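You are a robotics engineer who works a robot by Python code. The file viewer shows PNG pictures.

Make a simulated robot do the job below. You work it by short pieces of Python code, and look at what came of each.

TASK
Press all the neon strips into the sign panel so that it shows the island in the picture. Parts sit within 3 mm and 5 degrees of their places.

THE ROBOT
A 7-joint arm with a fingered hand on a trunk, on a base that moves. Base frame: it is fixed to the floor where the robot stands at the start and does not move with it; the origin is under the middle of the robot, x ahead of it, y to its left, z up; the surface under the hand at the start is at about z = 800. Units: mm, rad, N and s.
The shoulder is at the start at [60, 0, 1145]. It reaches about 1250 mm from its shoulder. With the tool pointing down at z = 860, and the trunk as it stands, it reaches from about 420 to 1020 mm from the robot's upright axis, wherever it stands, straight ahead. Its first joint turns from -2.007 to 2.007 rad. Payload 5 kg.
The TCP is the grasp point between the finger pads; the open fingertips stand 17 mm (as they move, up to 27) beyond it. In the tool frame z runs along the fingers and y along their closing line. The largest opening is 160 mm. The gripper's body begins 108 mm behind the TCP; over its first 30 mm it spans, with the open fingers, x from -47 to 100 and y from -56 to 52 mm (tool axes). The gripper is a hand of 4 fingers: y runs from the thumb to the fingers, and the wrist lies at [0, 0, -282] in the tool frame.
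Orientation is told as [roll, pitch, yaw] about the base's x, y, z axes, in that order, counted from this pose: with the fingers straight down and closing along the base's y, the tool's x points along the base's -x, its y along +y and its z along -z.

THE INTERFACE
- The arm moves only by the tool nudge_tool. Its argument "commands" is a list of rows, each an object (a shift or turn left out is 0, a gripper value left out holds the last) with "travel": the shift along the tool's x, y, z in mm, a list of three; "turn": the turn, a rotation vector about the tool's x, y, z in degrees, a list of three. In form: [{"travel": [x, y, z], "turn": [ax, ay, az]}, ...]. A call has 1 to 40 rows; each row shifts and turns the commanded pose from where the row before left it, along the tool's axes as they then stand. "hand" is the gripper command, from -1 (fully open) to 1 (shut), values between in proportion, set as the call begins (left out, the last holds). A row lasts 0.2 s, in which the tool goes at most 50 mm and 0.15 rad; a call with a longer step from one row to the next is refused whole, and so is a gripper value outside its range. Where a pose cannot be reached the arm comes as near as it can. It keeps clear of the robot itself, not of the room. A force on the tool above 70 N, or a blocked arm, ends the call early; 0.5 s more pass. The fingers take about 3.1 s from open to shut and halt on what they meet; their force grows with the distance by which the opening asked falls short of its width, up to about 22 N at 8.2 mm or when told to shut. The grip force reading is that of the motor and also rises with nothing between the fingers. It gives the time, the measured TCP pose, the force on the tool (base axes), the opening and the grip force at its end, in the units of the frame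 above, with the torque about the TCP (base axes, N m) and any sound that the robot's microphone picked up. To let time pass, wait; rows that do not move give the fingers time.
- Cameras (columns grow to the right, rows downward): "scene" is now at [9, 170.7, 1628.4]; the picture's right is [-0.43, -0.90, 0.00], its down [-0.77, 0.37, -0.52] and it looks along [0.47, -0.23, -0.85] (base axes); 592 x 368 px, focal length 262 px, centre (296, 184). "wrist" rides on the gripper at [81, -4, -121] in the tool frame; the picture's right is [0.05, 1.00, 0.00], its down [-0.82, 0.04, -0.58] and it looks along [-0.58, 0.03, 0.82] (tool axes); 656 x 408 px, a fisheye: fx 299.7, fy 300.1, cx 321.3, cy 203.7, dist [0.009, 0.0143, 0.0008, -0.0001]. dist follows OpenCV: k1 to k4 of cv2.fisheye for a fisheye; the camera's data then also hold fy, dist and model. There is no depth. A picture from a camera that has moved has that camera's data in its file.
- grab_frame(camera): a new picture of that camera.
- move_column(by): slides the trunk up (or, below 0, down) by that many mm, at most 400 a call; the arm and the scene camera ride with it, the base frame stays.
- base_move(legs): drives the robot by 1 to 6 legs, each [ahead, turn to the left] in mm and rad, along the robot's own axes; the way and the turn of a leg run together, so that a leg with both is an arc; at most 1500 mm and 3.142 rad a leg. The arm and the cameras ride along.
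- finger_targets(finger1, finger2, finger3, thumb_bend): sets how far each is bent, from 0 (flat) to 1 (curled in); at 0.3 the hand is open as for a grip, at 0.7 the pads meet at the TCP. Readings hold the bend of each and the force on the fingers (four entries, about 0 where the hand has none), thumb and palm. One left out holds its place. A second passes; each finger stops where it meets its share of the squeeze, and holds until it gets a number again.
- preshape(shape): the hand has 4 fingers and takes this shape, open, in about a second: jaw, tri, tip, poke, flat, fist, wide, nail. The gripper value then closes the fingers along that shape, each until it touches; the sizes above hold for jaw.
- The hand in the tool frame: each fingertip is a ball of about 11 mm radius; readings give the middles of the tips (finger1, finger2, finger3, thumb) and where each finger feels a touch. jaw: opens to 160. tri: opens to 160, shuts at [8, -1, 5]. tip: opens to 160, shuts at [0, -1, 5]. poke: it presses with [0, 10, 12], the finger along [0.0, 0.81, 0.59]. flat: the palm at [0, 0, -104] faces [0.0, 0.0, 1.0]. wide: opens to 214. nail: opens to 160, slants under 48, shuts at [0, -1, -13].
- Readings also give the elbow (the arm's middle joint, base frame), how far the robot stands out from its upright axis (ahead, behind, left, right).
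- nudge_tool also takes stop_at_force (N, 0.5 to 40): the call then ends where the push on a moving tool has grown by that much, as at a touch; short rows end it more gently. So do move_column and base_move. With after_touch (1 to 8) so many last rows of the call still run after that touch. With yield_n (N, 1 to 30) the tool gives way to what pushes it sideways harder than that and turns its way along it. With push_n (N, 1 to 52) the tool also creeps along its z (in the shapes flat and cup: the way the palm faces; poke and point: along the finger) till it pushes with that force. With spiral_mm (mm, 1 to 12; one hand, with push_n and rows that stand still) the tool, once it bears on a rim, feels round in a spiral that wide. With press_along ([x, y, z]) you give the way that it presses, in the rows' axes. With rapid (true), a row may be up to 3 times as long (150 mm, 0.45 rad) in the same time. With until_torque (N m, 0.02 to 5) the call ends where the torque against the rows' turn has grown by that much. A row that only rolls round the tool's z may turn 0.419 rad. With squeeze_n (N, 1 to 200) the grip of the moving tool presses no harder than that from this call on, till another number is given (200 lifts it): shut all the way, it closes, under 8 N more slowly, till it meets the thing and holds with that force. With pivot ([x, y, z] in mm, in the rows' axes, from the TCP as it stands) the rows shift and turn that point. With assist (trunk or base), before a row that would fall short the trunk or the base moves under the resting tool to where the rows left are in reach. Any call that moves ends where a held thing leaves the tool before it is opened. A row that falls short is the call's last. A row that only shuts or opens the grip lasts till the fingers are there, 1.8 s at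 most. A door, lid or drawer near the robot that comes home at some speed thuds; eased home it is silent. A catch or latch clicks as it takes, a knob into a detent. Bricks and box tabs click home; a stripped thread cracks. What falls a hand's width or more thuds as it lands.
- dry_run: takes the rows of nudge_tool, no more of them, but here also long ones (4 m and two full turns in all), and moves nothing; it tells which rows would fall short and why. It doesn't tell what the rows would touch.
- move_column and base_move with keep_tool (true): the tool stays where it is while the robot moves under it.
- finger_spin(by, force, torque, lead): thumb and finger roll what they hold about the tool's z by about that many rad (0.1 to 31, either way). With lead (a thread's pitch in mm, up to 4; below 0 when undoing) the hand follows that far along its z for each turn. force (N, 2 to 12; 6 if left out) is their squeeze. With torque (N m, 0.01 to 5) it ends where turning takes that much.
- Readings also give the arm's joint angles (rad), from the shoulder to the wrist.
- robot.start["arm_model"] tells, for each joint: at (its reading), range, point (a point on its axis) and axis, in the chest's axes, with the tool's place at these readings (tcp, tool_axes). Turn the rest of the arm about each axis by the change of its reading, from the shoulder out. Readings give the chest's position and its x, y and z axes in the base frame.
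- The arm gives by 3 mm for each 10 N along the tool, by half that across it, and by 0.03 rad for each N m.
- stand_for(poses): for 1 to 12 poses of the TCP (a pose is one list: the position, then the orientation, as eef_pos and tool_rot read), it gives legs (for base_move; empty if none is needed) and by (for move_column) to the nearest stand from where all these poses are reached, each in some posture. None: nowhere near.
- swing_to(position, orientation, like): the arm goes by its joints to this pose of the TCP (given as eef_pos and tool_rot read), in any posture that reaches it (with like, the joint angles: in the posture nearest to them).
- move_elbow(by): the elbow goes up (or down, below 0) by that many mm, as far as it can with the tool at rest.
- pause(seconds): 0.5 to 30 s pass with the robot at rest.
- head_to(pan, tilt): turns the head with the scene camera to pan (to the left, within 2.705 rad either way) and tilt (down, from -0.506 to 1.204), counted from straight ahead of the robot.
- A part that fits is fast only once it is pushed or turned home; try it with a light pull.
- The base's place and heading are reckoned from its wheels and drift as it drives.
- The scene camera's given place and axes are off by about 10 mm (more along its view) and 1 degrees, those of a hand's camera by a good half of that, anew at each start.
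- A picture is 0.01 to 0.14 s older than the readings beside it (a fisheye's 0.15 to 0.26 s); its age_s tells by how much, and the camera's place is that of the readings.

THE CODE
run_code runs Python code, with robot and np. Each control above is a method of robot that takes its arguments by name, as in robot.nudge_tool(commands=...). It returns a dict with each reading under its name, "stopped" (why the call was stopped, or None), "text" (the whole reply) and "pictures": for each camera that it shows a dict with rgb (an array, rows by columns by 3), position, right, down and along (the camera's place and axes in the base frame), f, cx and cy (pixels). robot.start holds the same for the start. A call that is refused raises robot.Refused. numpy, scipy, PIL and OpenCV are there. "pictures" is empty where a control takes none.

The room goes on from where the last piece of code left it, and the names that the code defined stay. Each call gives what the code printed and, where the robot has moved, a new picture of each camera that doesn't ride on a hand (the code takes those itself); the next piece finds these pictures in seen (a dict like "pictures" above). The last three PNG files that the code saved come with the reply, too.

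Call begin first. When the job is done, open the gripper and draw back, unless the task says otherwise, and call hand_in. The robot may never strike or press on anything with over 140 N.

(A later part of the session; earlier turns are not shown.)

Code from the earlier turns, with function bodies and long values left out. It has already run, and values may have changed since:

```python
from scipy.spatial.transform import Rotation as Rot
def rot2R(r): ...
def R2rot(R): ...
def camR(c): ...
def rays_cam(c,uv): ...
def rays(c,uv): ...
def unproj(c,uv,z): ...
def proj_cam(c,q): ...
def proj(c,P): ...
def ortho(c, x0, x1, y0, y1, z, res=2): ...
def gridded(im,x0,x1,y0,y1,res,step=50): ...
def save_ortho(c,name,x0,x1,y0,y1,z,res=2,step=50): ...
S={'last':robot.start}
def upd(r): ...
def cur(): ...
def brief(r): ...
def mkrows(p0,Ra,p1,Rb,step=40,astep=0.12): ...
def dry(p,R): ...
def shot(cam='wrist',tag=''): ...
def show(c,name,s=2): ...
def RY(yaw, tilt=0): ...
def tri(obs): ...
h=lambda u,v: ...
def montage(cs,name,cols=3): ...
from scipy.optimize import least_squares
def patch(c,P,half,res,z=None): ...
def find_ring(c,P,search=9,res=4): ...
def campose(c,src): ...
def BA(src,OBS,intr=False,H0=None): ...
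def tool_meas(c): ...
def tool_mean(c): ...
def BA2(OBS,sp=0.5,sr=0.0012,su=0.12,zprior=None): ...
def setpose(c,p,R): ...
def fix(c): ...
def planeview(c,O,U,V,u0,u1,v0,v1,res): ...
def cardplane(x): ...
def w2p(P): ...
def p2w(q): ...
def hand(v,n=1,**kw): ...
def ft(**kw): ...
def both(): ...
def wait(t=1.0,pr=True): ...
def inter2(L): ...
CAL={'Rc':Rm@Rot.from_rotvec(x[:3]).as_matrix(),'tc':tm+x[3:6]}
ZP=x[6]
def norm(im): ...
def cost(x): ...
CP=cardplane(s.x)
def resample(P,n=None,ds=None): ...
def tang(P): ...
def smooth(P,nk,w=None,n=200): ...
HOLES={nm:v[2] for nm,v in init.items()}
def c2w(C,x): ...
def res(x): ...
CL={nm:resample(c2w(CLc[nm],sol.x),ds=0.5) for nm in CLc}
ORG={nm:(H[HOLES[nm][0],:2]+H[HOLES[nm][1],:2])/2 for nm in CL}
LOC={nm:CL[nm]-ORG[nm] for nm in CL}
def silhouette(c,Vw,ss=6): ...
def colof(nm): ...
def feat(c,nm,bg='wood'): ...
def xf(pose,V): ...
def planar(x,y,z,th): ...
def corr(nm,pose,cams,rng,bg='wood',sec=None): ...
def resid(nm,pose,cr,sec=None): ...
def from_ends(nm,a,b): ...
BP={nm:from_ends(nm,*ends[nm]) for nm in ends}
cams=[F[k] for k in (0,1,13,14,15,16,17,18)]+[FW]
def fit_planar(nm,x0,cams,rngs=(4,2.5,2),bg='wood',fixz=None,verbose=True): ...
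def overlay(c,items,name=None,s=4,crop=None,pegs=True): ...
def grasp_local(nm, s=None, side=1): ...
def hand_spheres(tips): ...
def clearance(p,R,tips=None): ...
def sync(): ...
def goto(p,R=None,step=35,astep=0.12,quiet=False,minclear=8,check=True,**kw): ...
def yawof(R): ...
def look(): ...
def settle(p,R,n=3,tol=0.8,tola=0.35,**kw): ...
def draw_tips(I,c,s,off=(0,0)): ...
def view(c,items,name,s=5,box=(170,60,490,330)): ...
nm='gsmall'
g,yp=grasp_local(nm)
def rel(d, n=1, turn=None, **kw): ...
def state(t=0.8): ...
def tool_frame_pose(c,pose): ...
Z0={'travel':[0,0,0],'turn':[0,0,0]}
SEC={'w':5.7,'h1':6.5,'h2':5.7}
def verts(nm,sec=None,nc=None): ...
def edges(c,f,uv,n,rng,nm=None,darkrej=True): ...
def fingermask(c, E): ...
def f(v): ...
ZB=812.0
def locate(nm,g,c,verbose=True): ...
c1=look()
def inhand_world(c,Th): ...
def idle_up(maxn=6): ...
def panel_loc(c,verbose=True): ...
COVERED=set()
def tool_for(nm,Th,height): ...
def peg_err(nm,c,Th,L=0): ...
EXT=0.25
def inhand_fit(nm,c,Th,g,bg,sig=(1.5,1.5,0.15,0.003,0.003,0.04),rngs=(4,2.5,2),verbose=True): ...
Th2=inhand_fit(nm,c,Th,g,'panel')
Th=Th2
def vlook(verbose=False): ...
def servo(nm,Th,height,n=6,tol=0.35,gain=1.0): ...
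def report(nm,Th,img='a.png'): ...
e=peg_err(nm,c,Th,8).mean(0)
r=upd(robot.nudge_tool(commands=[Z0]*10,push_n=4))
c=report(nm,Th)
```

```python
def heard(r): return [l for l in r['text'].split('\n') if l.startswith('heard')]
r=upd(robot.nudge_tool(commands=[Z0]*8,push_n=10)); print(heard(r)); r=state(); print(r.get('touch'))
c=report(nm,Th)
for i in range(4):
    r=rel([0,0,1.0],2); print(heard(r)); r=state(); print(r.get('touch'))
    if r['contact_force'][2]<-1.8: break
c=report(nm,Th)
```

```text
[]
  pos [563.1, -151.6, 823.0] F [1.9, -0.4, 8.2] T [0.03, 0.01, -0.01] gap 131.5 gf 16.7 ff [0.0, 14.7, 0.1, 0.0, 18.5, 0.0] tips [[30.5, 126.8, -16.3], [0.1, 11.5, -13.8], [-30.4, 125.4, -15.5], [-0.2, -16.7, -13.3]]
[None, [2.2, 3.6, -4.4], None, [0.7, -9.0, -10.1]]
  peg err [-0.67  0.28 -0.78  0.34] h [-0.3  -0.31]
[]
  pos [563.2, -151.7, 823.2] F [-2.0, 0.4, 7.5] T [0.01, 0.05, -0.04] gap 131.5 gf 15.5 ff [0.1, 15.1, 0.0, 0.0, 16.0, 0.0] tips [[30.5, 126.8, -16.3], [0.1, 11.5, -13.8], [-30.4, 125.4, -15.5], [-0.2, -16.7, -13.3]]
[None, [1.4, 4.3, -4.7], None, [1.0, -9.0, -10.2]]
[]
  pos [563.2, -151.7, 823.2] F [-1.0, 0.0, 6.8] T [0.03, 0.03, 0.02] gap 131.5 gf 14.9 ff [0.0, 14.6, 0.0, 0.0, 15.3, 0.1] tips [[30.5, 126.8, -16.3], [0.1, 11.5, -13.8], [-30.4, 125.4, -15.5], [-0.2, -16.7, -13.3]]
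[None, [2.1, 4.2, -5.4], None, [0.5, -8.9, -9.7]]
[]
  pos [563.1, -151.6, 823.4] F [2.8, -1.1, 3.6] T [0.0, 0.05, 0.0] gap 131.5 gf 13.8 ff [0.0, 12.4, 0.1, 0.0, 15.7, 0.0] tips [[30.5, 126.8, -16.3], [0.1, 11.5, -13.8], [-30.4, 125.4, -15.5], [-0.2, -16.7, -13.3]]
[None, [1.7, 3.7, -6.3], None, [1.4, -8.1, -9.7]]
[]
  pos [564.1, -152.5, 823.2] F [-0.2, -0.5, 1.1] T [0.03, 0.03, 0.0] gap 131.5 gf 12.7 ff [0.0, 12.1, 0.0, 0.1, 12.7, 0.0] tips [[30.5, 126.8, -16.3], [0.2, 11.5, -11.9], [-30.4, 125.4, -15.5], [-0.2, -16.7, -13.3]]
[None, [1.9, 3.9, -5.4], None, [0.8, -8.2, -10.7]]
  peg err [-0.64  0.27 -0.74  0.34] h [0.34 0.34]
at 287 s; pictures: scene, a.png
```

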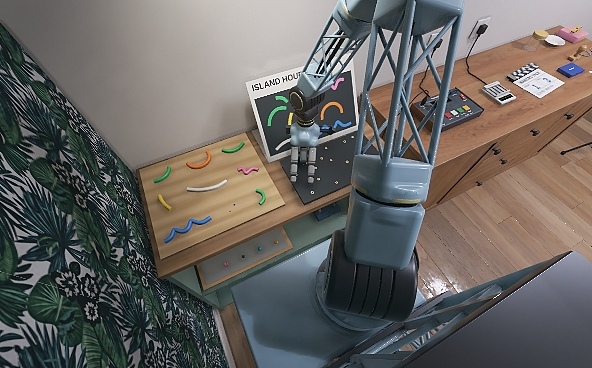

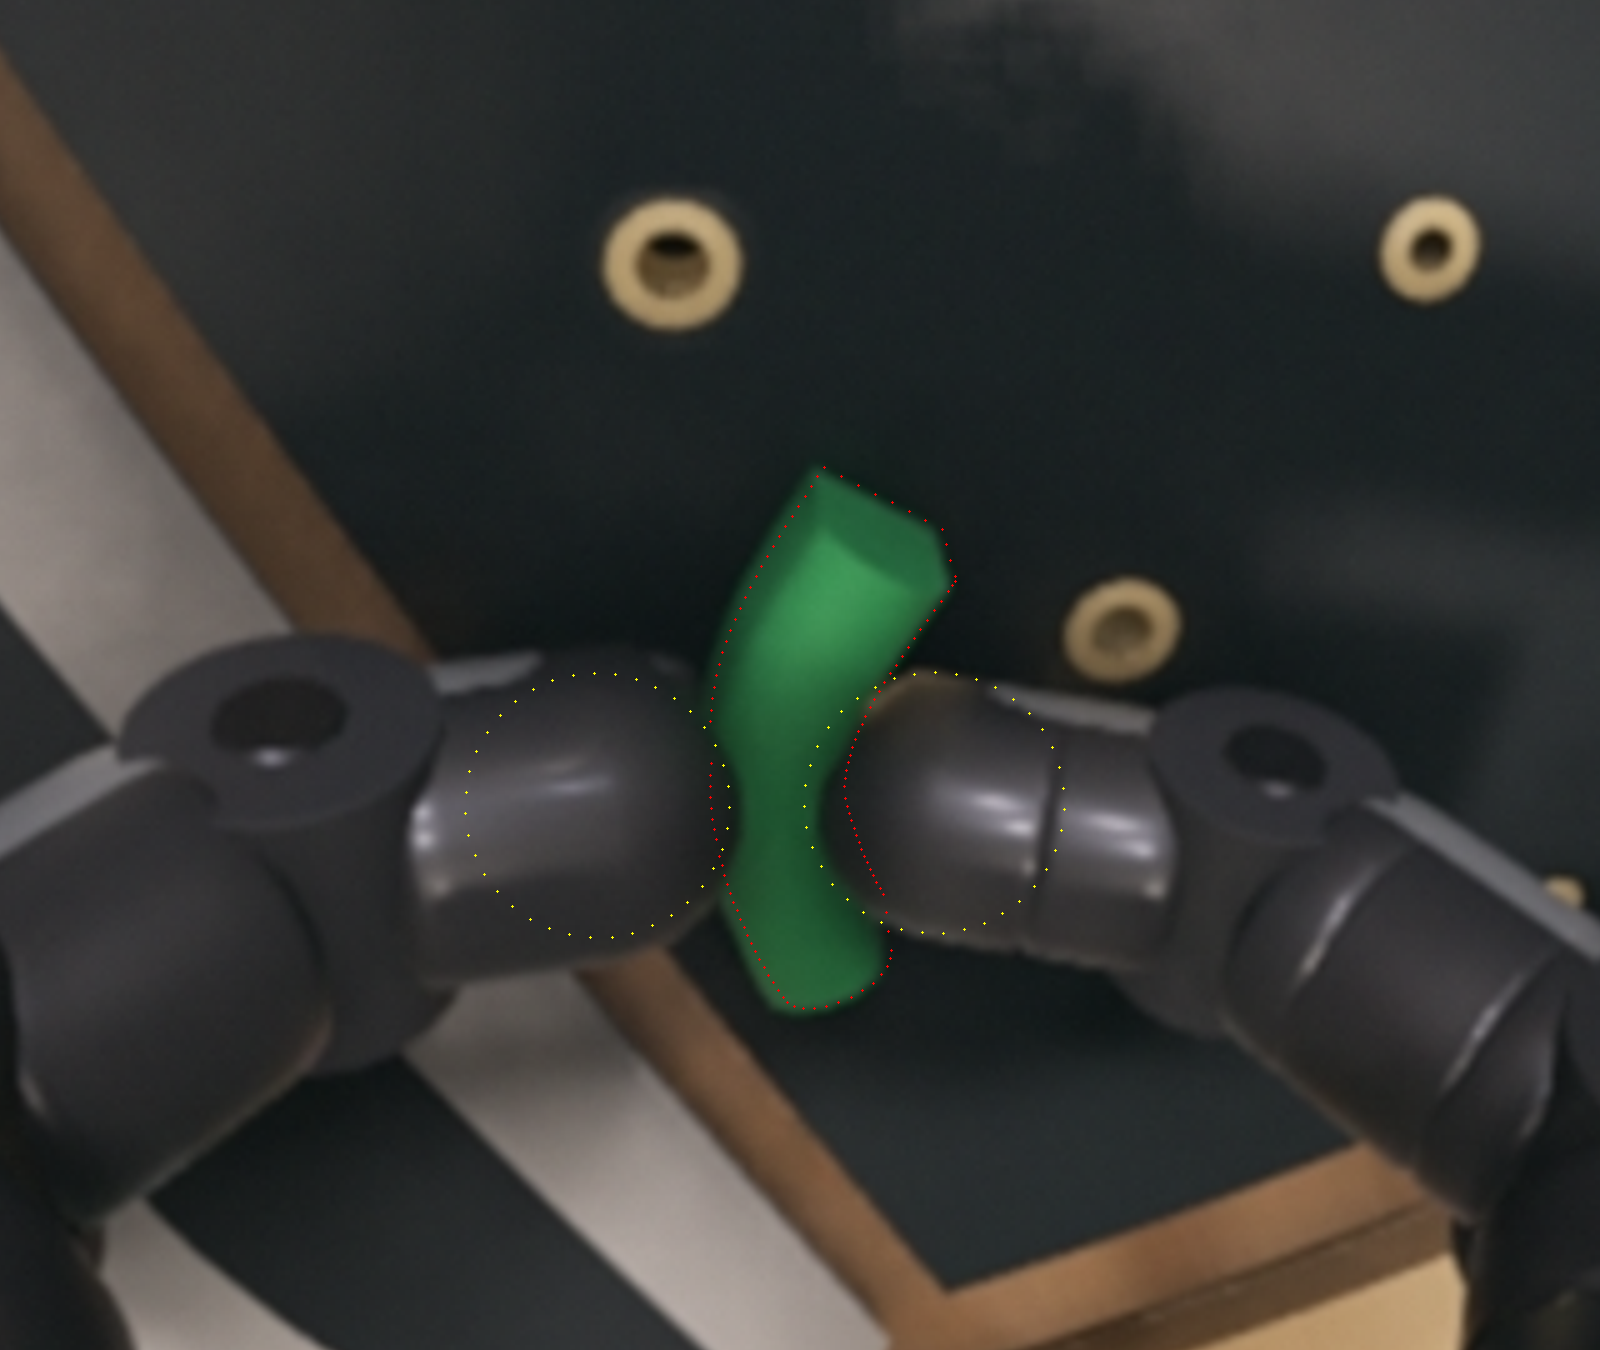

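```python
for i in range(4):
    r=rel([0,0,0.7],2); print(heard(r)); r=state(1.0)
    if r['contact_force'][2]<-1.5: break
c=report(nm,Th)
```

```text
[]
  pos [564.2, -152.5, 823.2] F [0.0, 0.4, 1.4] T [0.04, 0.03, 0.01] gap 131.5 gf 12.7 ff [0.0, 12.2, 0.0, 0.1, 12.6, 0.0] tips [[30.5, 126.8, -16.3], [0.2, 11.5, -11.9], [-30.4, 125.4, -15.5], [-0.2, -16.7, -13.3]]
[]
  pos [564.2, -152.6, 823.2] F [0.5, 2.9, -0.2] T [0.03, 0.02, -0.04] gap 131.5 gf 12.4 ff [0.0, 12.5, 0.1, 0.0, 12.3, 0.0] tips [[30.5, 126.8, -16.3], [0.2, 11.5, -11.9], [-30.4, 125.4, -15.5], [-0.2, -16.7, -13.3]]
[]
  pos [563.0, -151.2, 824.3] F [1.9, -0.2, -2.5] T [0.04, 0.05, -0.03] gap 131.8 gf 10.8 ff [0.0, 10.4, 0.0, 0.1, 11.7, 0.0] tips [[30.5, 126.8, -16.3], [-0.2, 11.1, -11.6], [-30.4, 125.4, -15.5], [0.6, -17.8, -13.2]]
  peg err [-1.01  0.5  -1.11  0.57] h [1.81 1.81]
at 292 s; pictures: scene, a.png
```

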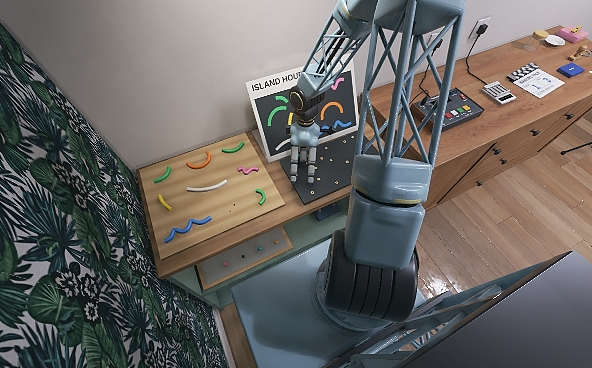

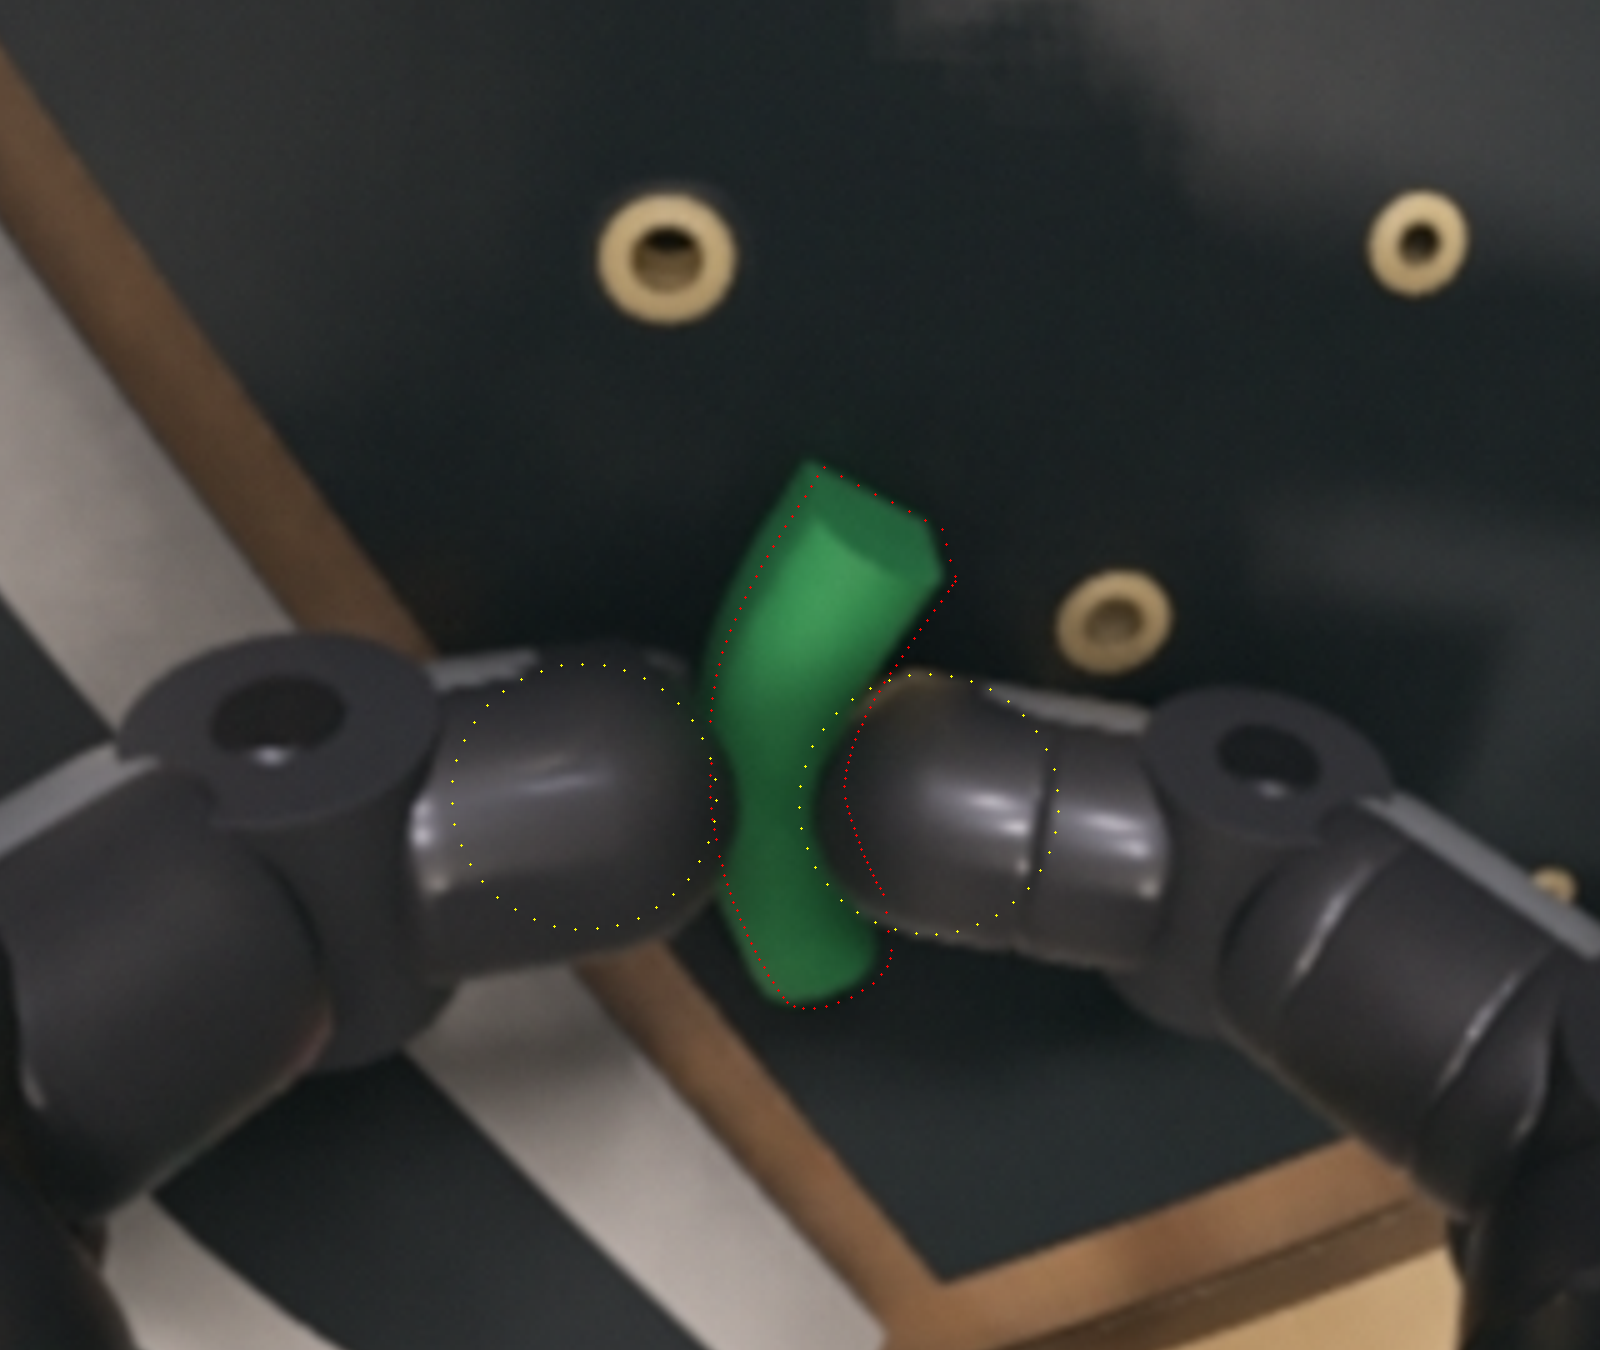

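```python
r=hand(0.72); r=state(1.0); print(r['shape'])
rel([0,0,40],5); rel([-20,0,40],3)
COVERED|=set(HOLES[nm]); PLACED=[nm]
c=vlook(True)
def check_placed(nm,cs,free_z=False):
    x_,cr=fit_planar(nm,[ORG[nm][0],ORG[nm][1],ZP,0],cs,bg='panel',fixz=None if free_z else ZP,verbose=False)
    print(nm,'offset',x_[:2]-ORG[nm],'dz %.2f'%(x_[2]-ZP),'turn %.2f'%x_[3],'n',[len(k[1]) for k in cr])
def placed_pose(nm): return planar(ORG[nm][0],ORG[nm][1],ZP,0)
check_placed(nm,[c]); view(c,[(nm,placed_pose(nm))],'a.png')
# refresh board poses with the D section
for k_ in BP:
    if k_!=nm: BP[k_],_=fit_planar(k_,BP[k_],cams,fixz=ZB)
```

```text
pos [563.3, -151.7, 826.2] F [0.8, -0.4, -0.7] T [-0.03, -0.02, 0.01] gap 22.7 gf 0.2 ff [0.0, 0.0, 0.0, 0.1, 0.1, 0.0] tips [[29.4, 125.1, -14.7], [-0.8, 21.4, -11.7], [-30.7, 124.9, -14.9], [-0.3, -23.9, -13.7]]
nail
  rings [3, 4, 8, 9, 10, 11, 12, 15] rms 0.07 corr [-0.23 -0.24  0.25] [ 0.01 -0.01 -0.03]
gsmall offset [0.27 0.24] dz 0.00 turn -0.56 n [120]
blue [467.52 319.6  812.     6.67] n [387, 196, 294, 182, 388, 49, 269, 306, 335] mad 0.47
white [597.79 216.92 812.   168.44] n [203, 215, 232, 269, 232, 318, 260, 284, 184] mad 0.43
orange [ 725.82  207.54  812.   -163.52] n [313, 321, 314, 310, 313, 270, 320, 309, 316] mad 0.36
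yellow [599.61 367.83 812.    35.96] n [188, 184, 183, 51, 190] mad 0.33
pink [610.54  57.47 812.   -33.63] n [144, 172, 183, 165, 31, 133, 172, 190] mad 0.46
gmid [ 722.11  349.28  812.   -158.91] n [194, 184, 200, 91, 195] mad 0.46
gcurl [476.42  57.56 812.   -60.89] n [124, 179, 188, 105, 119, 112, 62, 148, 104] mad 0.45
glong [731.78  72.44 812.   150.84] n [192, 194, 206, 215, 215, 226, 17] mad 0.52
at 297 s; pictures: scene, a.png
```

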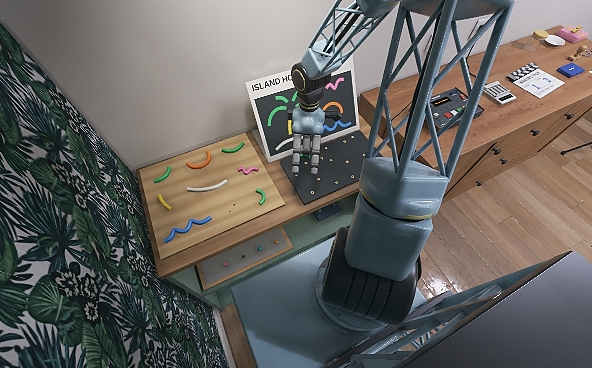

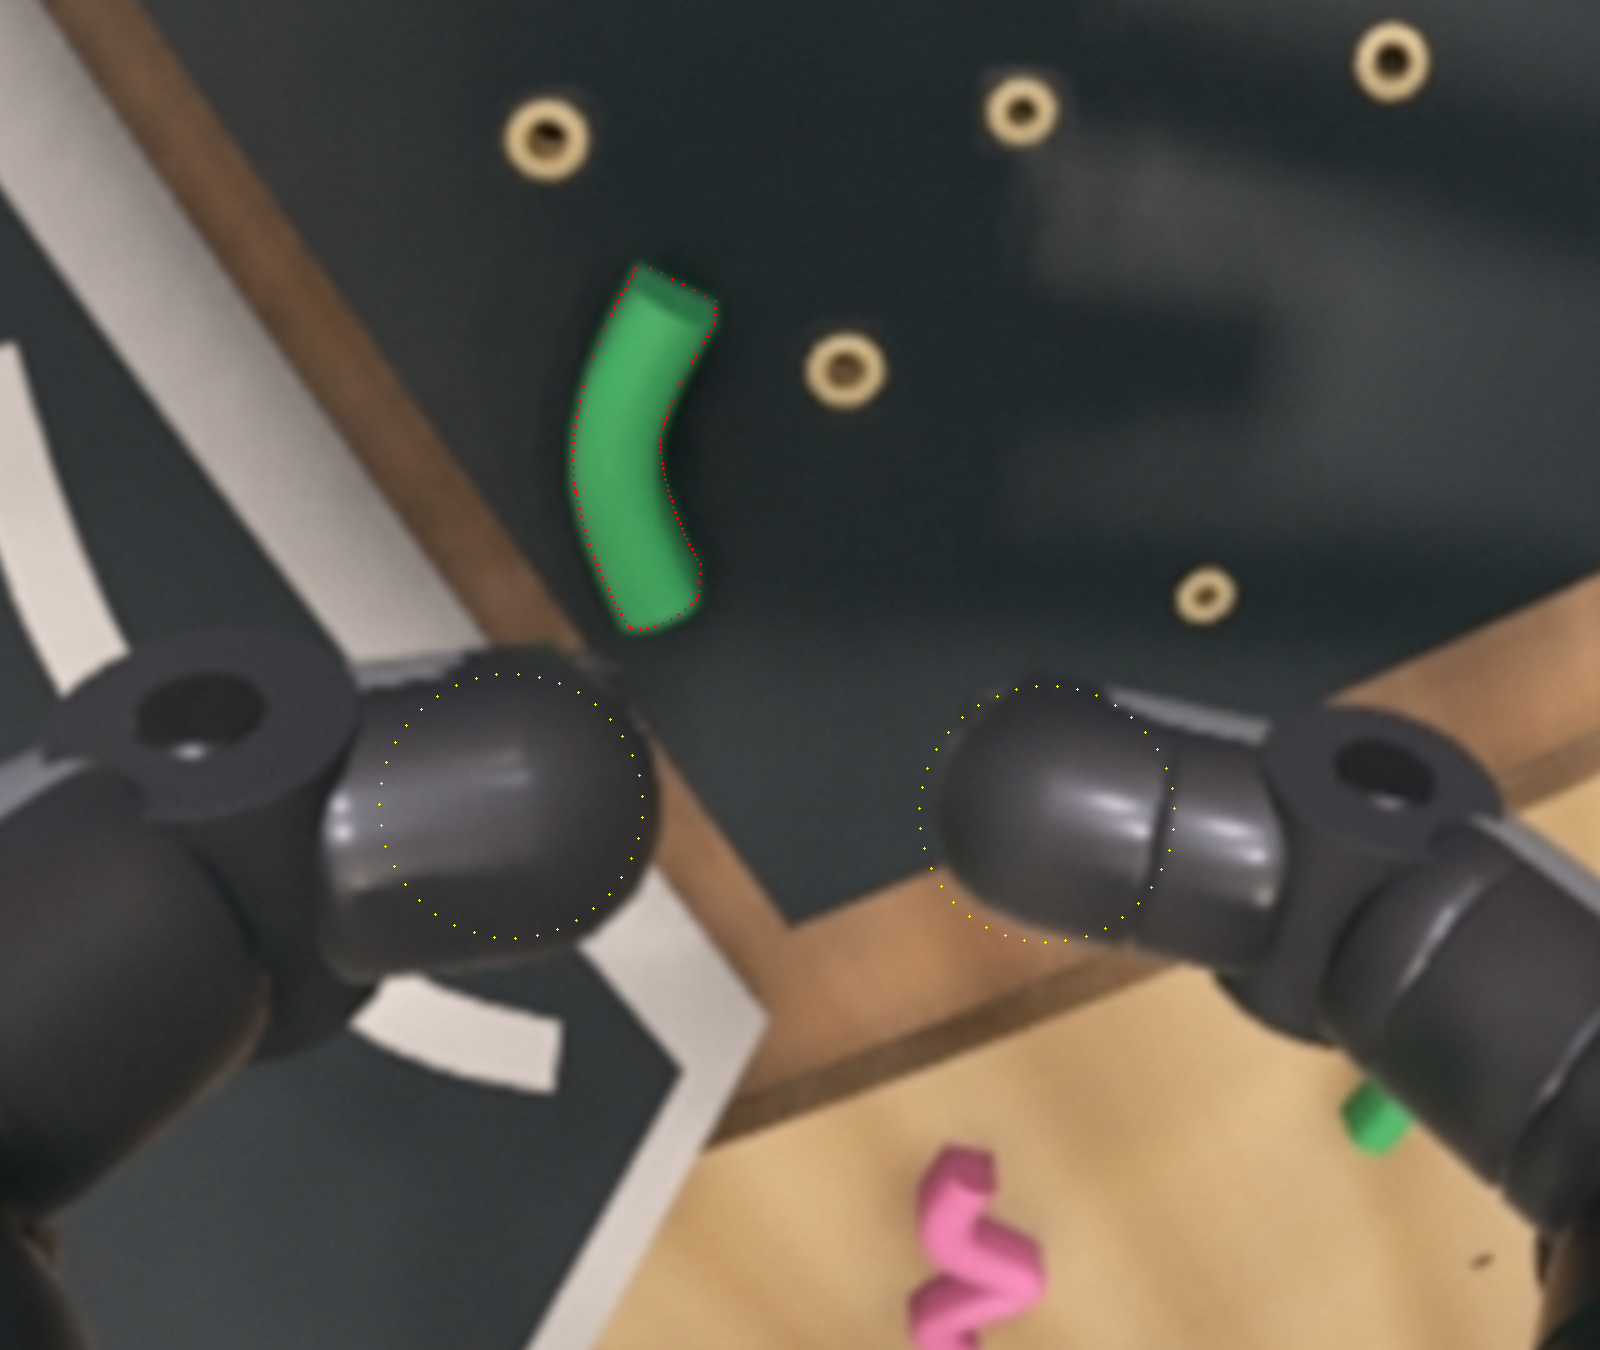

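```python
def tool_ray(c,uv,xplane):
    d=rays(c,uv)@c['R']; o=CAL['tc']; return o+d*((xplane-o[0])/d[:,0])[:,None]
v5=lambda u,v:np.array([u/5+170-.5,v/5+60-.5])
print('closed: finger DIP',tool_ray(c,v5(1280,755),9.5),'PIP',tool_ray(c,h(1025,540),10.5),'thumb IP',tool_ray(c,v5(285,715),12),'MCP',tool_ray(c,h(258,515),15))
print('closed: DIP outer',tool_ray(c,v5(1402,790),9.5),'thumb IP outer',tool_ray(c,v5(127,755),12),'MCP outer',tool_ray(c,h(188,545),13),'PIP outer',tool_ray(c,h(1085,570),10))
print('open22: finger DIP',tool_ray(c,v5(1385,775),9.5),'thumb IP',tool_ray(c,v5(200,712),12), 'outer',tool_ray(c,v5(45,740),12))
print('idle DIP',tool_ray(c,h(1200,357),39.5),'PIP',tool_ray(c,h(1245,465),40.5))
print('curled DIP',tool_ray(c,[319,160],39.5),'PIP',tool_ray(c,[478,183],40.5))
show(c,'a.png')
```

```text
closed: finger DIP [[  9.5   38.78 -16.25]] PIP [[ 10.5   62.62 -51.26]] thumb IP [[ 12.   -40.29 -19.12]] MCP [[ 15.   -64.15 -54.66]]
closed: DIP outer [[  9.5   48.43 -20.55]] thumb IP outer [[ 12.   -51.45 -25.06]] MCP outer [[ 13.   -76.02 -61.21]] PIP outer [[ 10.    72.95 -58.89]]
open22: finger DIP [[  9.5   47.58 -18.57]] thumb IP [[ 12.   -47.31 -19.15]] outer [[ 12.   -59.03 -23.64]]
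idle DIP [[ 39.5  112.05 -30.92]] PIP [[ 40.5   83.59 -67.32]]
curled DIP [[ 39.5   -5.79 -35.71]] PIP [[ 40.5   38.25 -45.56]]
at 297 s; pictures: a.png
```

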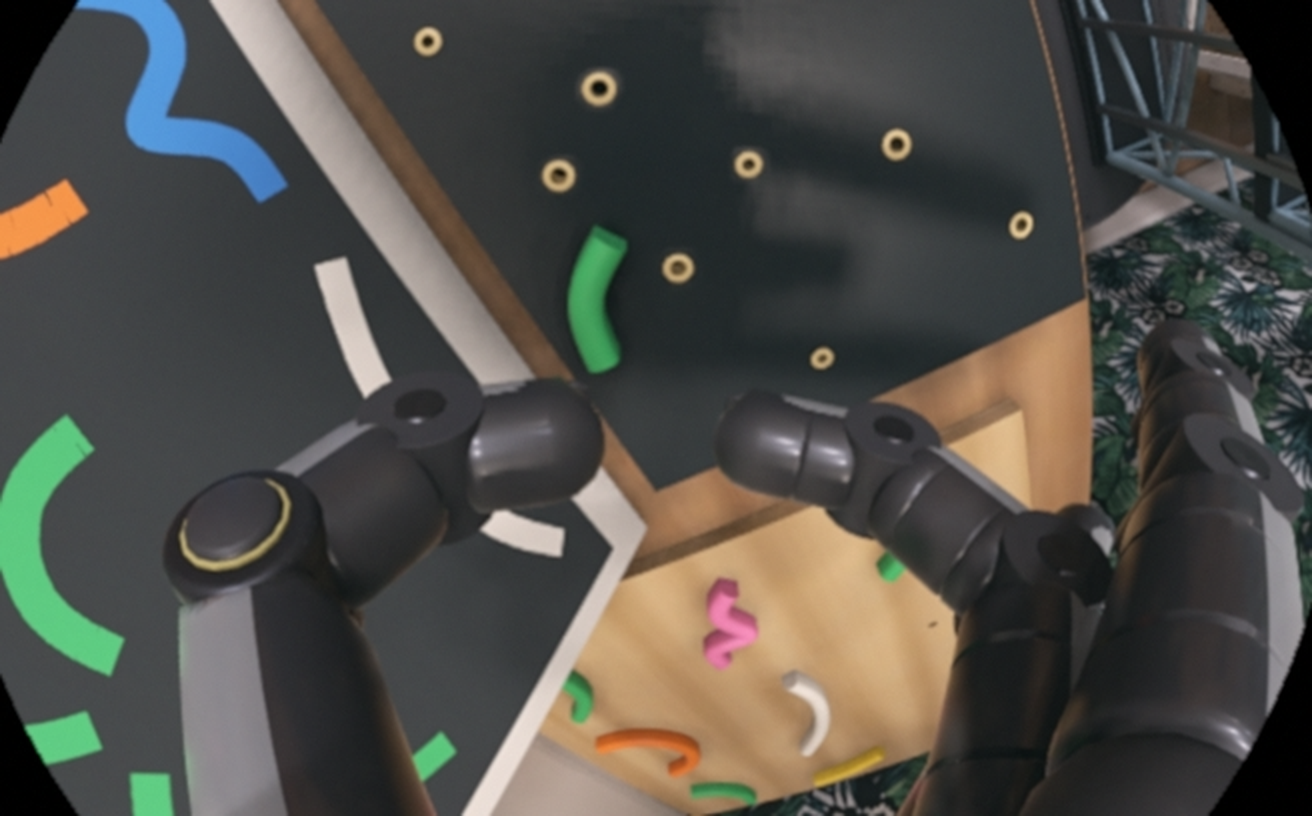

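```python
goto([500,-60,960],RY(30)); goto([500,120,960],RY(0))
hand(0.70); wait(1)
def curl(f1=True,f3=True,maxn=14):
    kw={}
    if f1: kw['finger1']=1.0
    if f3: kw['finger3']=1.0
    upd(robot.finger_targets(**kw))
    for i in range(maxn):
        r=upd(robot.pause(seconds=1.0))
        if (not f1 or r['bend'][0]>0.985) and (not f3 or r['bend'][2]>0.985): break
    print('curl',i,r['bend'],r['fingertips'])
curl(f1=False)
cs=[shot()]
ft(finger2=0.76); wait(1.5); cs.append(shot())
ft(thumb_bend=0.8); wait(1.5); cs.append(shot())
montage(cs,'a.png',3)
```

```text
t 298.9 pos [499.6, -62.8, 961.9] rot [-0.003, 0.001, 0.529] F [0.8, -0.9, 0.1] T [-0.02, 0.0, -0.05] gap 22.8 gf 0.1 stop None {}
t 300.8 pos [496.4, 118.3, 963.9] rot [-0.002, 0.004, 0.0] F [0.2, 1.1, 0.4] T [-0.02, -0.02, 0.01] gap 22.8 gf 0.1 stop None {}
  gap 23.4 [[29.4, 125.1, -14.7], [-0.8, 21.4, -11.7], [-30.7, 124.9, -14.9], [0.6, -24.8, -14.1]] [0.01, 0.7, 0.01, 0.54] [0.0, 0.1, 0.0, 0.0, 0.0, 0.0] 0.0
curl 10 [0.01, 0.7, 1.0, 0.55] [[29.4, 125.1, -14.7], [-0.8, 21.4, -11.7], [-30.1, -25.3, -52.7], [0.3, -25.2, -15.9]]
{'finger2': 0.76} gap 137.9 [[29.4, 125.1, -14.7], [0.4, 10.8, -7.9], [-30.1, -25.3, -52.7], [0.6, -24.4, -14.8]] [0.01, 0.73, 1.0, 0.56] [0.0, 0.1, 0.0, 0.0, 0.1, 0.0] 0.1
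  gap 137.8 [[29.4, 125.1, -14.7], [0.3, -2.1, -3.3], [-30.1, -25.3, -52.7], [0.6, -24.4, -14.8]] [0.01, 0.76, 1.0, 0.56] [0.0, 0.0, 0.0, 0.0, 0.0, 0.0] 0.1
{'thumb_bend': 0.8} gap 124.3 [[29.4, 125.1, -14.7], [0.3, 6.2, 0.3], [-30.1, -25.3, -52.7], [0.5, -10.9, -11.4]] [0.01, 0.73, 1.0, 0.64] [0.1, 0.1, 0.0, 0.0, 0.1, 0.1] 0.0
  gap 113.3 [[29.4, 125.1, -14.7], [0.0, 16.8, 2.8], [-30.1, -25.3, -52.7], [-0.3, 1.2, -9.5]] [0.01, 0.68, 1.0, 0.74] [0.0, 0.0, 0.0, 0.0, 0.0, 0.0] 0.0
at 321 s; pictures: scene, a.png
```

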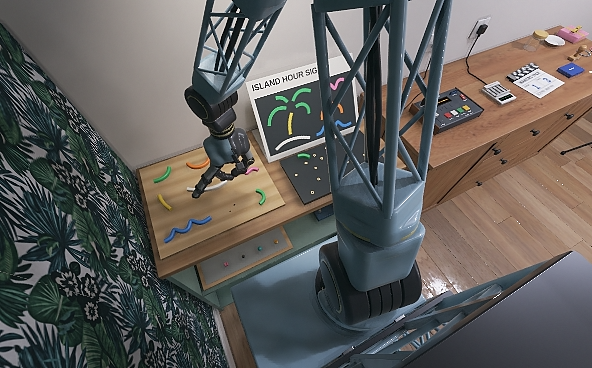

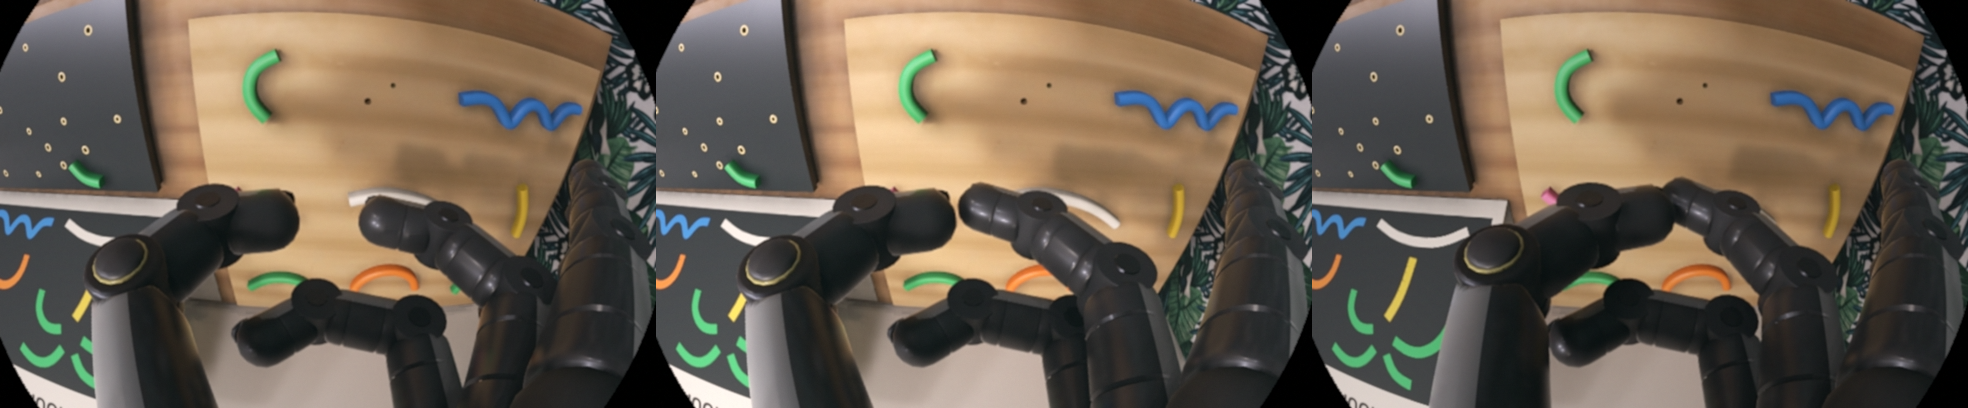

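```python
r=upd(robot.preshape(shape='nail')); wait(3); hand(0.70); wait(2)
def chain(pts,n=5):
    P=[]
    for a,b in zip(pts[:-1],pts[1:]):
        for t in np.linspace(0,1,n): P.append(np.array(a,float)*(1-t)+np.array(b,float)*t)
    return P
def nail_model(gap,idle=('up','up'),ty=None):
    fy=10+gap/2; th=-13.5-gap/2
    if ty is not None: fy,th=ty
    P=chain([(0,fy,-11.7,10.5),(0,fy+26.5,-17.5,10.5),(0,63+0.55*(fy-12),-51,12.5),(0,42,-104,14)])
    P+=chain([(0,th,-14,12.5),(0,th-23.5,-19.2,12.5),(0,-64+0.55*(th+17),-55,14),(0,-40,-115,18)])
    for x_,m in zip((30,-30),idle):
        if m=='up': P+=chain([(x_,125,-15,10.5),(x_,112,-31,10.5),(x_,84,-67,12.5),(x_,42,-104,14)])
        if m=='droop': P+=chain([(x_,125,-15,10.5),(x_,114,-7,10.5),(x_,102,-27,10.5),(x_,78,-62,12.5),(x_,42,-104,14)])
        if m=='curl': P+=chain([(x_,-26,-53,10.5),(x_,-6,-36,10.5),(x_,38,-46,12.5),(x_,42,-104,14)])
    for x_ in(-33,0,33):
        for y_ in(-40,38):
            for z_ in(-122,-155): P.append([x_,y_,z_,17])
    P+= [[80,-6,-115,22],[0,0,-200,48],[0,0,-240,58],[0,0,-282,72],[0,0,-330,66]]
    return np.array(P,float)
def env_clear(W,r):
    out={'left':(457-W[:,1]-r).min(),'back':(810-W[:,0]-r).min()}
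    O,U,V=CP; N=np.cross(U,V); N*=np.sign(N[2])
    dn=(W-O)@N; du=np.maximum(np.maximum(-16-(W-O)@U,(W-O)@U-408),0); dz=np.maximum(W[:,2]-1068,0)
    out['card']=(np.sqrt(np.maximum(dn,0)**2+du**2+dz**2)-r).min()
    return out
def strip_axis(nm,pose): return xf(pose,np.c_[LOC[nm][::3],np.full(len(LOC[nm][::3]),6.3)])
def grasp_clear(nm,g,yaw,where,model):
    pose=planar(*BP[nm]) if where=='board' else placed_pose(nm); th=BP[nm][3] if where=='board' else 0
    R=RY(yaw+th); p=xf(pose,np.r_[g,0])-R@np.array([0,-1.7,-2])
    W=model[:,:3]@R.T+p; r=model[:,3]; out=env_clear(W,r)
    if where=='board':
        d=np.sqrt(np.maximum(np.maximum(382-W[:,0],W[:,0]-586.5),0)**2+np.maximum(W[:,1]+60.5,0)**2+np.maximum(W[:,2]-ZP,0)**2)-r; out['panel']=d.min()
    for k in BP:
        if k==nm or (where=='board' and k in PLACED): continue
        A=strip_axis(k,planar(*BP[k]) if where=='board' else placed_pose(k))
        out[k]=(np.linalg.norm(W[:,None]-A[None],axis=2)-r[:,None]-5.7).min()
    return out
fmt=lambda o:{k:int(round(v)) for k,v in o.items() if v<7}
for k in BP:
    if k in PLACED: continue
    L=(len(LOC[k])-1)*0.5; print(k,'L',L)
    for s in np.round(L*np.array([0.2,0.3,0.4,0.5,0.6,0.7,0.8])):
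        for side in (1,-1):
            g_,y_=grasp_local(k,s,side)
            a=grasp_clear(k,g_,y_,'board',nail_model(23,('droop','droop'))); b=grasp_clear(k,g_,y_,'panel',nail_model(18))
            if min(a['left'],a['back'],a['card'],b['card'])>-8 or k=='gmid': print('   s',s,'side',side,'yawp %.0f yawb %.0f'%(y_,(y_+BP[k][3]+180)%360-180),'pick',fmt(a),'place',fmt(b))
```

```text
gap 159.5 [[29.4, 125.1, -14.7], [-0.5, 91.4, 6.8], [-29.7, 125.0, -14.3], [-0.1, -92.2, 4.6]] [0.01, 0.3, 0.02, 0.3] [0.0, 0.1, 0.0, 0.1, 0.1, 0.0] 0.0
  gap 24.5 [[29.4, 125.1, -14.7], [-0.1, 22.6, -12.0], [-29.7, 125.0, -14.3], [-0.2, -24.9, -14.1]] [0.02, 0.7, 0.01, 0.54] [0.0, 0.1, 0.0, 0.1, 0.0, 0.0] 0.1
blue L 189.5
   s 38.0 side -1 yawp 143 yawb 150 pick {} place {}
   s 57.0 side 1 yawp -143 yawb -136 pick {} place {}
   s 76.0 side 1 yawp -115 yawb -109 pick {} place {'pink': 6}
   s 76.0 side -1 yawp 65 yawb 71 pick {} place {}
   s 95.0 side 1 yawp -57 yawb -51 pick {'yellow': -10} place {'orange': 5, 'gcurl': -9}
   s 95.0 side -1 yawp 123 yawb 129 pick {} place {'orange': 6}
   s 114.0 side 1 yawp -37 yawb -30 pick {} place {'orange': 4}
   s 114.0 side -1 yawp 143 yawb 150 pick {} place {'orange': 5}
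   s 133.0 side 1 yawp -141 yawb -135 pick {'white': -14} place {'orange': 2}
   s 133.0 side -1 yawp 39 yawb 45 pick {} place {'orange': 1}
   s 152.0 side 1 yawp -119 yawb -113 pick {'white': -9} place {'orange': 7}
   s 152.0 side -1 yawp 61 yawb 67 pick {} place {'orange': 6}
white L 145.0
   s 29.0 side 1 yawp -70 yawb 98 pick {} place {'glong': 1}
   s 29.0 side -1 yawp 110 yawb -82 pick {'orange': -15} place {}
   s 44.0 side 1 yawp -80 yawb 89 pick {'blue': 4} place {'glong': -5}
   s 44.0 side -1 yawp 100 yawb -91 pick {'orange': -14} place {}
   s 58.0 side 1 yawp -87 yawb 81 pick {'blue': -15} place {'yellow': -3, 'gsmall': -8, 'glong': -1}
   s 58.0 side -1 yawp 93 yawb -99 pick {'orange': -12} place {'yellow': -4}
   s 72.0 side 1 yawp -92 yawb 76 pick {'blue': -11} place {'yellow': -12, 'gsmall': 7, 'gmid': -9, 'gcurl': 2, 'glong': -5}
   s 72.0 side -1 yawp 88 yawb -104 pick {'orange': -10} place {'yellow': -12}
   s 87.0 side 1 yawp -97 yawb 71 pick {'blue': -15} place {'yellow': 4, 'gsmall': -2, 'gcurl': -4, 'glong': -2}
   s 87.0 side -1 yawp 83 yawb -109 pick {'orange': -7} place {'yellow': 2}
   s 102.0 side 1 yawp -103 yawb 66 pick {'blue': -11} place {'gsmall': 0, 'gmid': -7, 'gcurl': 0}
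   s 102.0 side -1 yawp 77 yawb -114 pick {'orange': -5} place {}
   s 116.0 side 1 yawp -108 yawb 60 pick {'blue': -13} place {'gmid': 6, 'gcurl': -3}
   s 116.0 side -1 yawp 72 yawb -120 pick {'orange': -3} place {}
orange L 142.5
   s 28.0 side -1 yawp 149 yawb -15 pick {'back': 7} place {'blue': -2, 'gcurl': 1}
   s 43.0 side 1 yawp -53 yawb 143 pick {'back': 4, 'pink': -12} place {'card': 6, 'gmid': -7}
   s 100.0 side 1 yawp -128 yawb 69 pick {'white': -6} place {'card': 6}
   s 114.0 side 1 yawp -148 yawb 49 pick {'white': 1} place {}
yellow L 77.5
   s 16.0 side -1 yawp 172 yawb -152 pick {'white': -10} place {'blue': -9, 'orange': -8}
   s 23.0 side -1 yawp 170 yawb -154 pick {'white': -9} place {'blue': -9, 'orange': -9}
   s 31.0 side -1 yawp 168 yawb -156 pick {'white': -8} place {'blue': -8, 'orange': -9}
   s 39.0 side -1 yawp 164 yawb -160 pick {'white': -8} place {'blue': -7, 'orange': -9}
   s 46.0 side -1 yawp 161 yawb -163 pick {'left': 7, 'white': -10} place {'blue': -6, 'orange': -9}
   s 54.0 side -1 yawp 156 yawb -168 pick {'left': 3, 'white': -11} place {'blue': -6, 'orange': -9}
   s 62.0 side -1 yawp 153 yawb -171 pick {'left': 1, 'white': -12} place {'blue': -5, 'orange': -8, 'glong': 4}
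pink L 96.0
   s 19.0 side -1 yawp 77 yawb 44 pick {'white': 6} place {'card': 5, 'blue': -2, 'orange': -6}
   s 29.0 side -1 yawp 37 yawb 3 pick {'white': -5} place {'gcurl': -1}
   s 38.0 side -1 yawp 41 yawb 8 pick {} place {'orange': -1, 'gcurl': -9}
   s 48.0 side -1 yawp 138 yawb 104 pick {'gcurl': -6} place {}
   s 58.0 side -1 yawp 148 yawb 114 pick {'gcurl': -4} place {}
   s 67.0 side -1 yawp 136 yawb 102 pick {'gcurl': -13} place {}
   s 77.0 side -1 yawp 99 yawb 66 pick {'gcurl': -8} place {'card': -1, 'orange': -3}
gmid L 84.0
   s 17.0 side 1 yawp -45 yawb 156 pick {'back': -18, 'orange': -8} place {'card': -12, 'gcurl': -6}
   s 17.0 side -1 yawp 135 yawb -24 pick {'left': -8, 'back': -11} place {'orange': -9, 'gcurl': -6}
   s 25.0 side 1 yawp -55 yawb 146 pick {'back': -5, 'orange': -2} place {'card': -12, 'gcurl': -6}
   s 25.0 side -1 yawp 125 yawb -34 pick {'left': -6, 'back': -20} place {'orange': -7, 'gcurl': -6}
   s 34.0 side 1 yawp -68 yawb 133 pick {'white': -10} place {'card': -12, 'gcurl': -6}
   s 34.0 side -1 yawp 112 yawb -47 pick {'left': 2, 'back': -31} place {'card': 4, 'orange': -9, 'gcurl': -7}
   s 42.0 side 1 yawp -79 yawb 122 pick {'white': 2} place {'card': -12, 'gcurl': -7}
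   s 42.0 side -1 yawp 101 yawb -58 pick {'back': -36} place {'card': -2, 'orange': -1, 'gcurl': -7}
   s 50.0 side 1 yawp -90 yawb 111 pick {'white': -10} place {'card': -12, 'gcurl': -7}
   s 50.0 side -1 yawp 90 yawb -69 pick {'back': -38} place {'card': -3, 'gcurl': -7}
   s 59.0 side 1 yawp -102 yawb 99 pick {'yellow': -12} place {'card': -12, 'gcurl': -7}
   s 59.0 side -1 yawp 78 yawb -81 pick {'left': -2, 'back': -37} place {'card': -1, 'gcurl': -7}
   s 67.0 side 1 yawp -110 yawb 91 pick {} place {'card': -12, 'gcurl': -6}
   s 67.0 side -1 yawp 70 yawb -89 pick {'left': -11, 'back': -33} place {'card': 3, 'yellow': 3, 'gcurl': -7}
gcurl L 74.5
   s 15.0 side -1 yawp 94 yawb 33 pick {} place {'blue': -8, 'white': -2, 'gmid': -9}
   s 22.0 side -1 yawp 82 yawb 21 pick {} place {'white': -8, 'gmid': -7}
   s 30.0 side -1 yawp 64 yawb 4 pick {} place {'white': -7, 'yellow': 1, 'gmid': -7}
   s 37.0 side -1 yawp 51 yawb -10 pick {} place {'white': -3, 'gmid': -6}
   s 45.0 side 1 yawp -144 yawb 155 pick {'panel': -10} place {'card': -1, 'pink': -2}
   s 45.0 side -1 yawp 36 yawb -25 pick {} place {'white': -9, 'yellow': 4, 'gmid': 6}
   s 52.0 side 1 yawp -161 yawb 139 pick {'panel': -7} place {'pink': 5}
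   s 52.0 side -1 yawp 19 yawb -41 pick {} place {'glong': 6}
   s 60.0 side 1 yawp -178 yawb 121 pick {} place {'orange': -9, 'pink': -2}
   s 60.0 side -1 yawp 2 yawb -59 pick {} place {'yellow': 6, 'glong': -9}
glong L 100.5
at 330 s; pictures: scene
```

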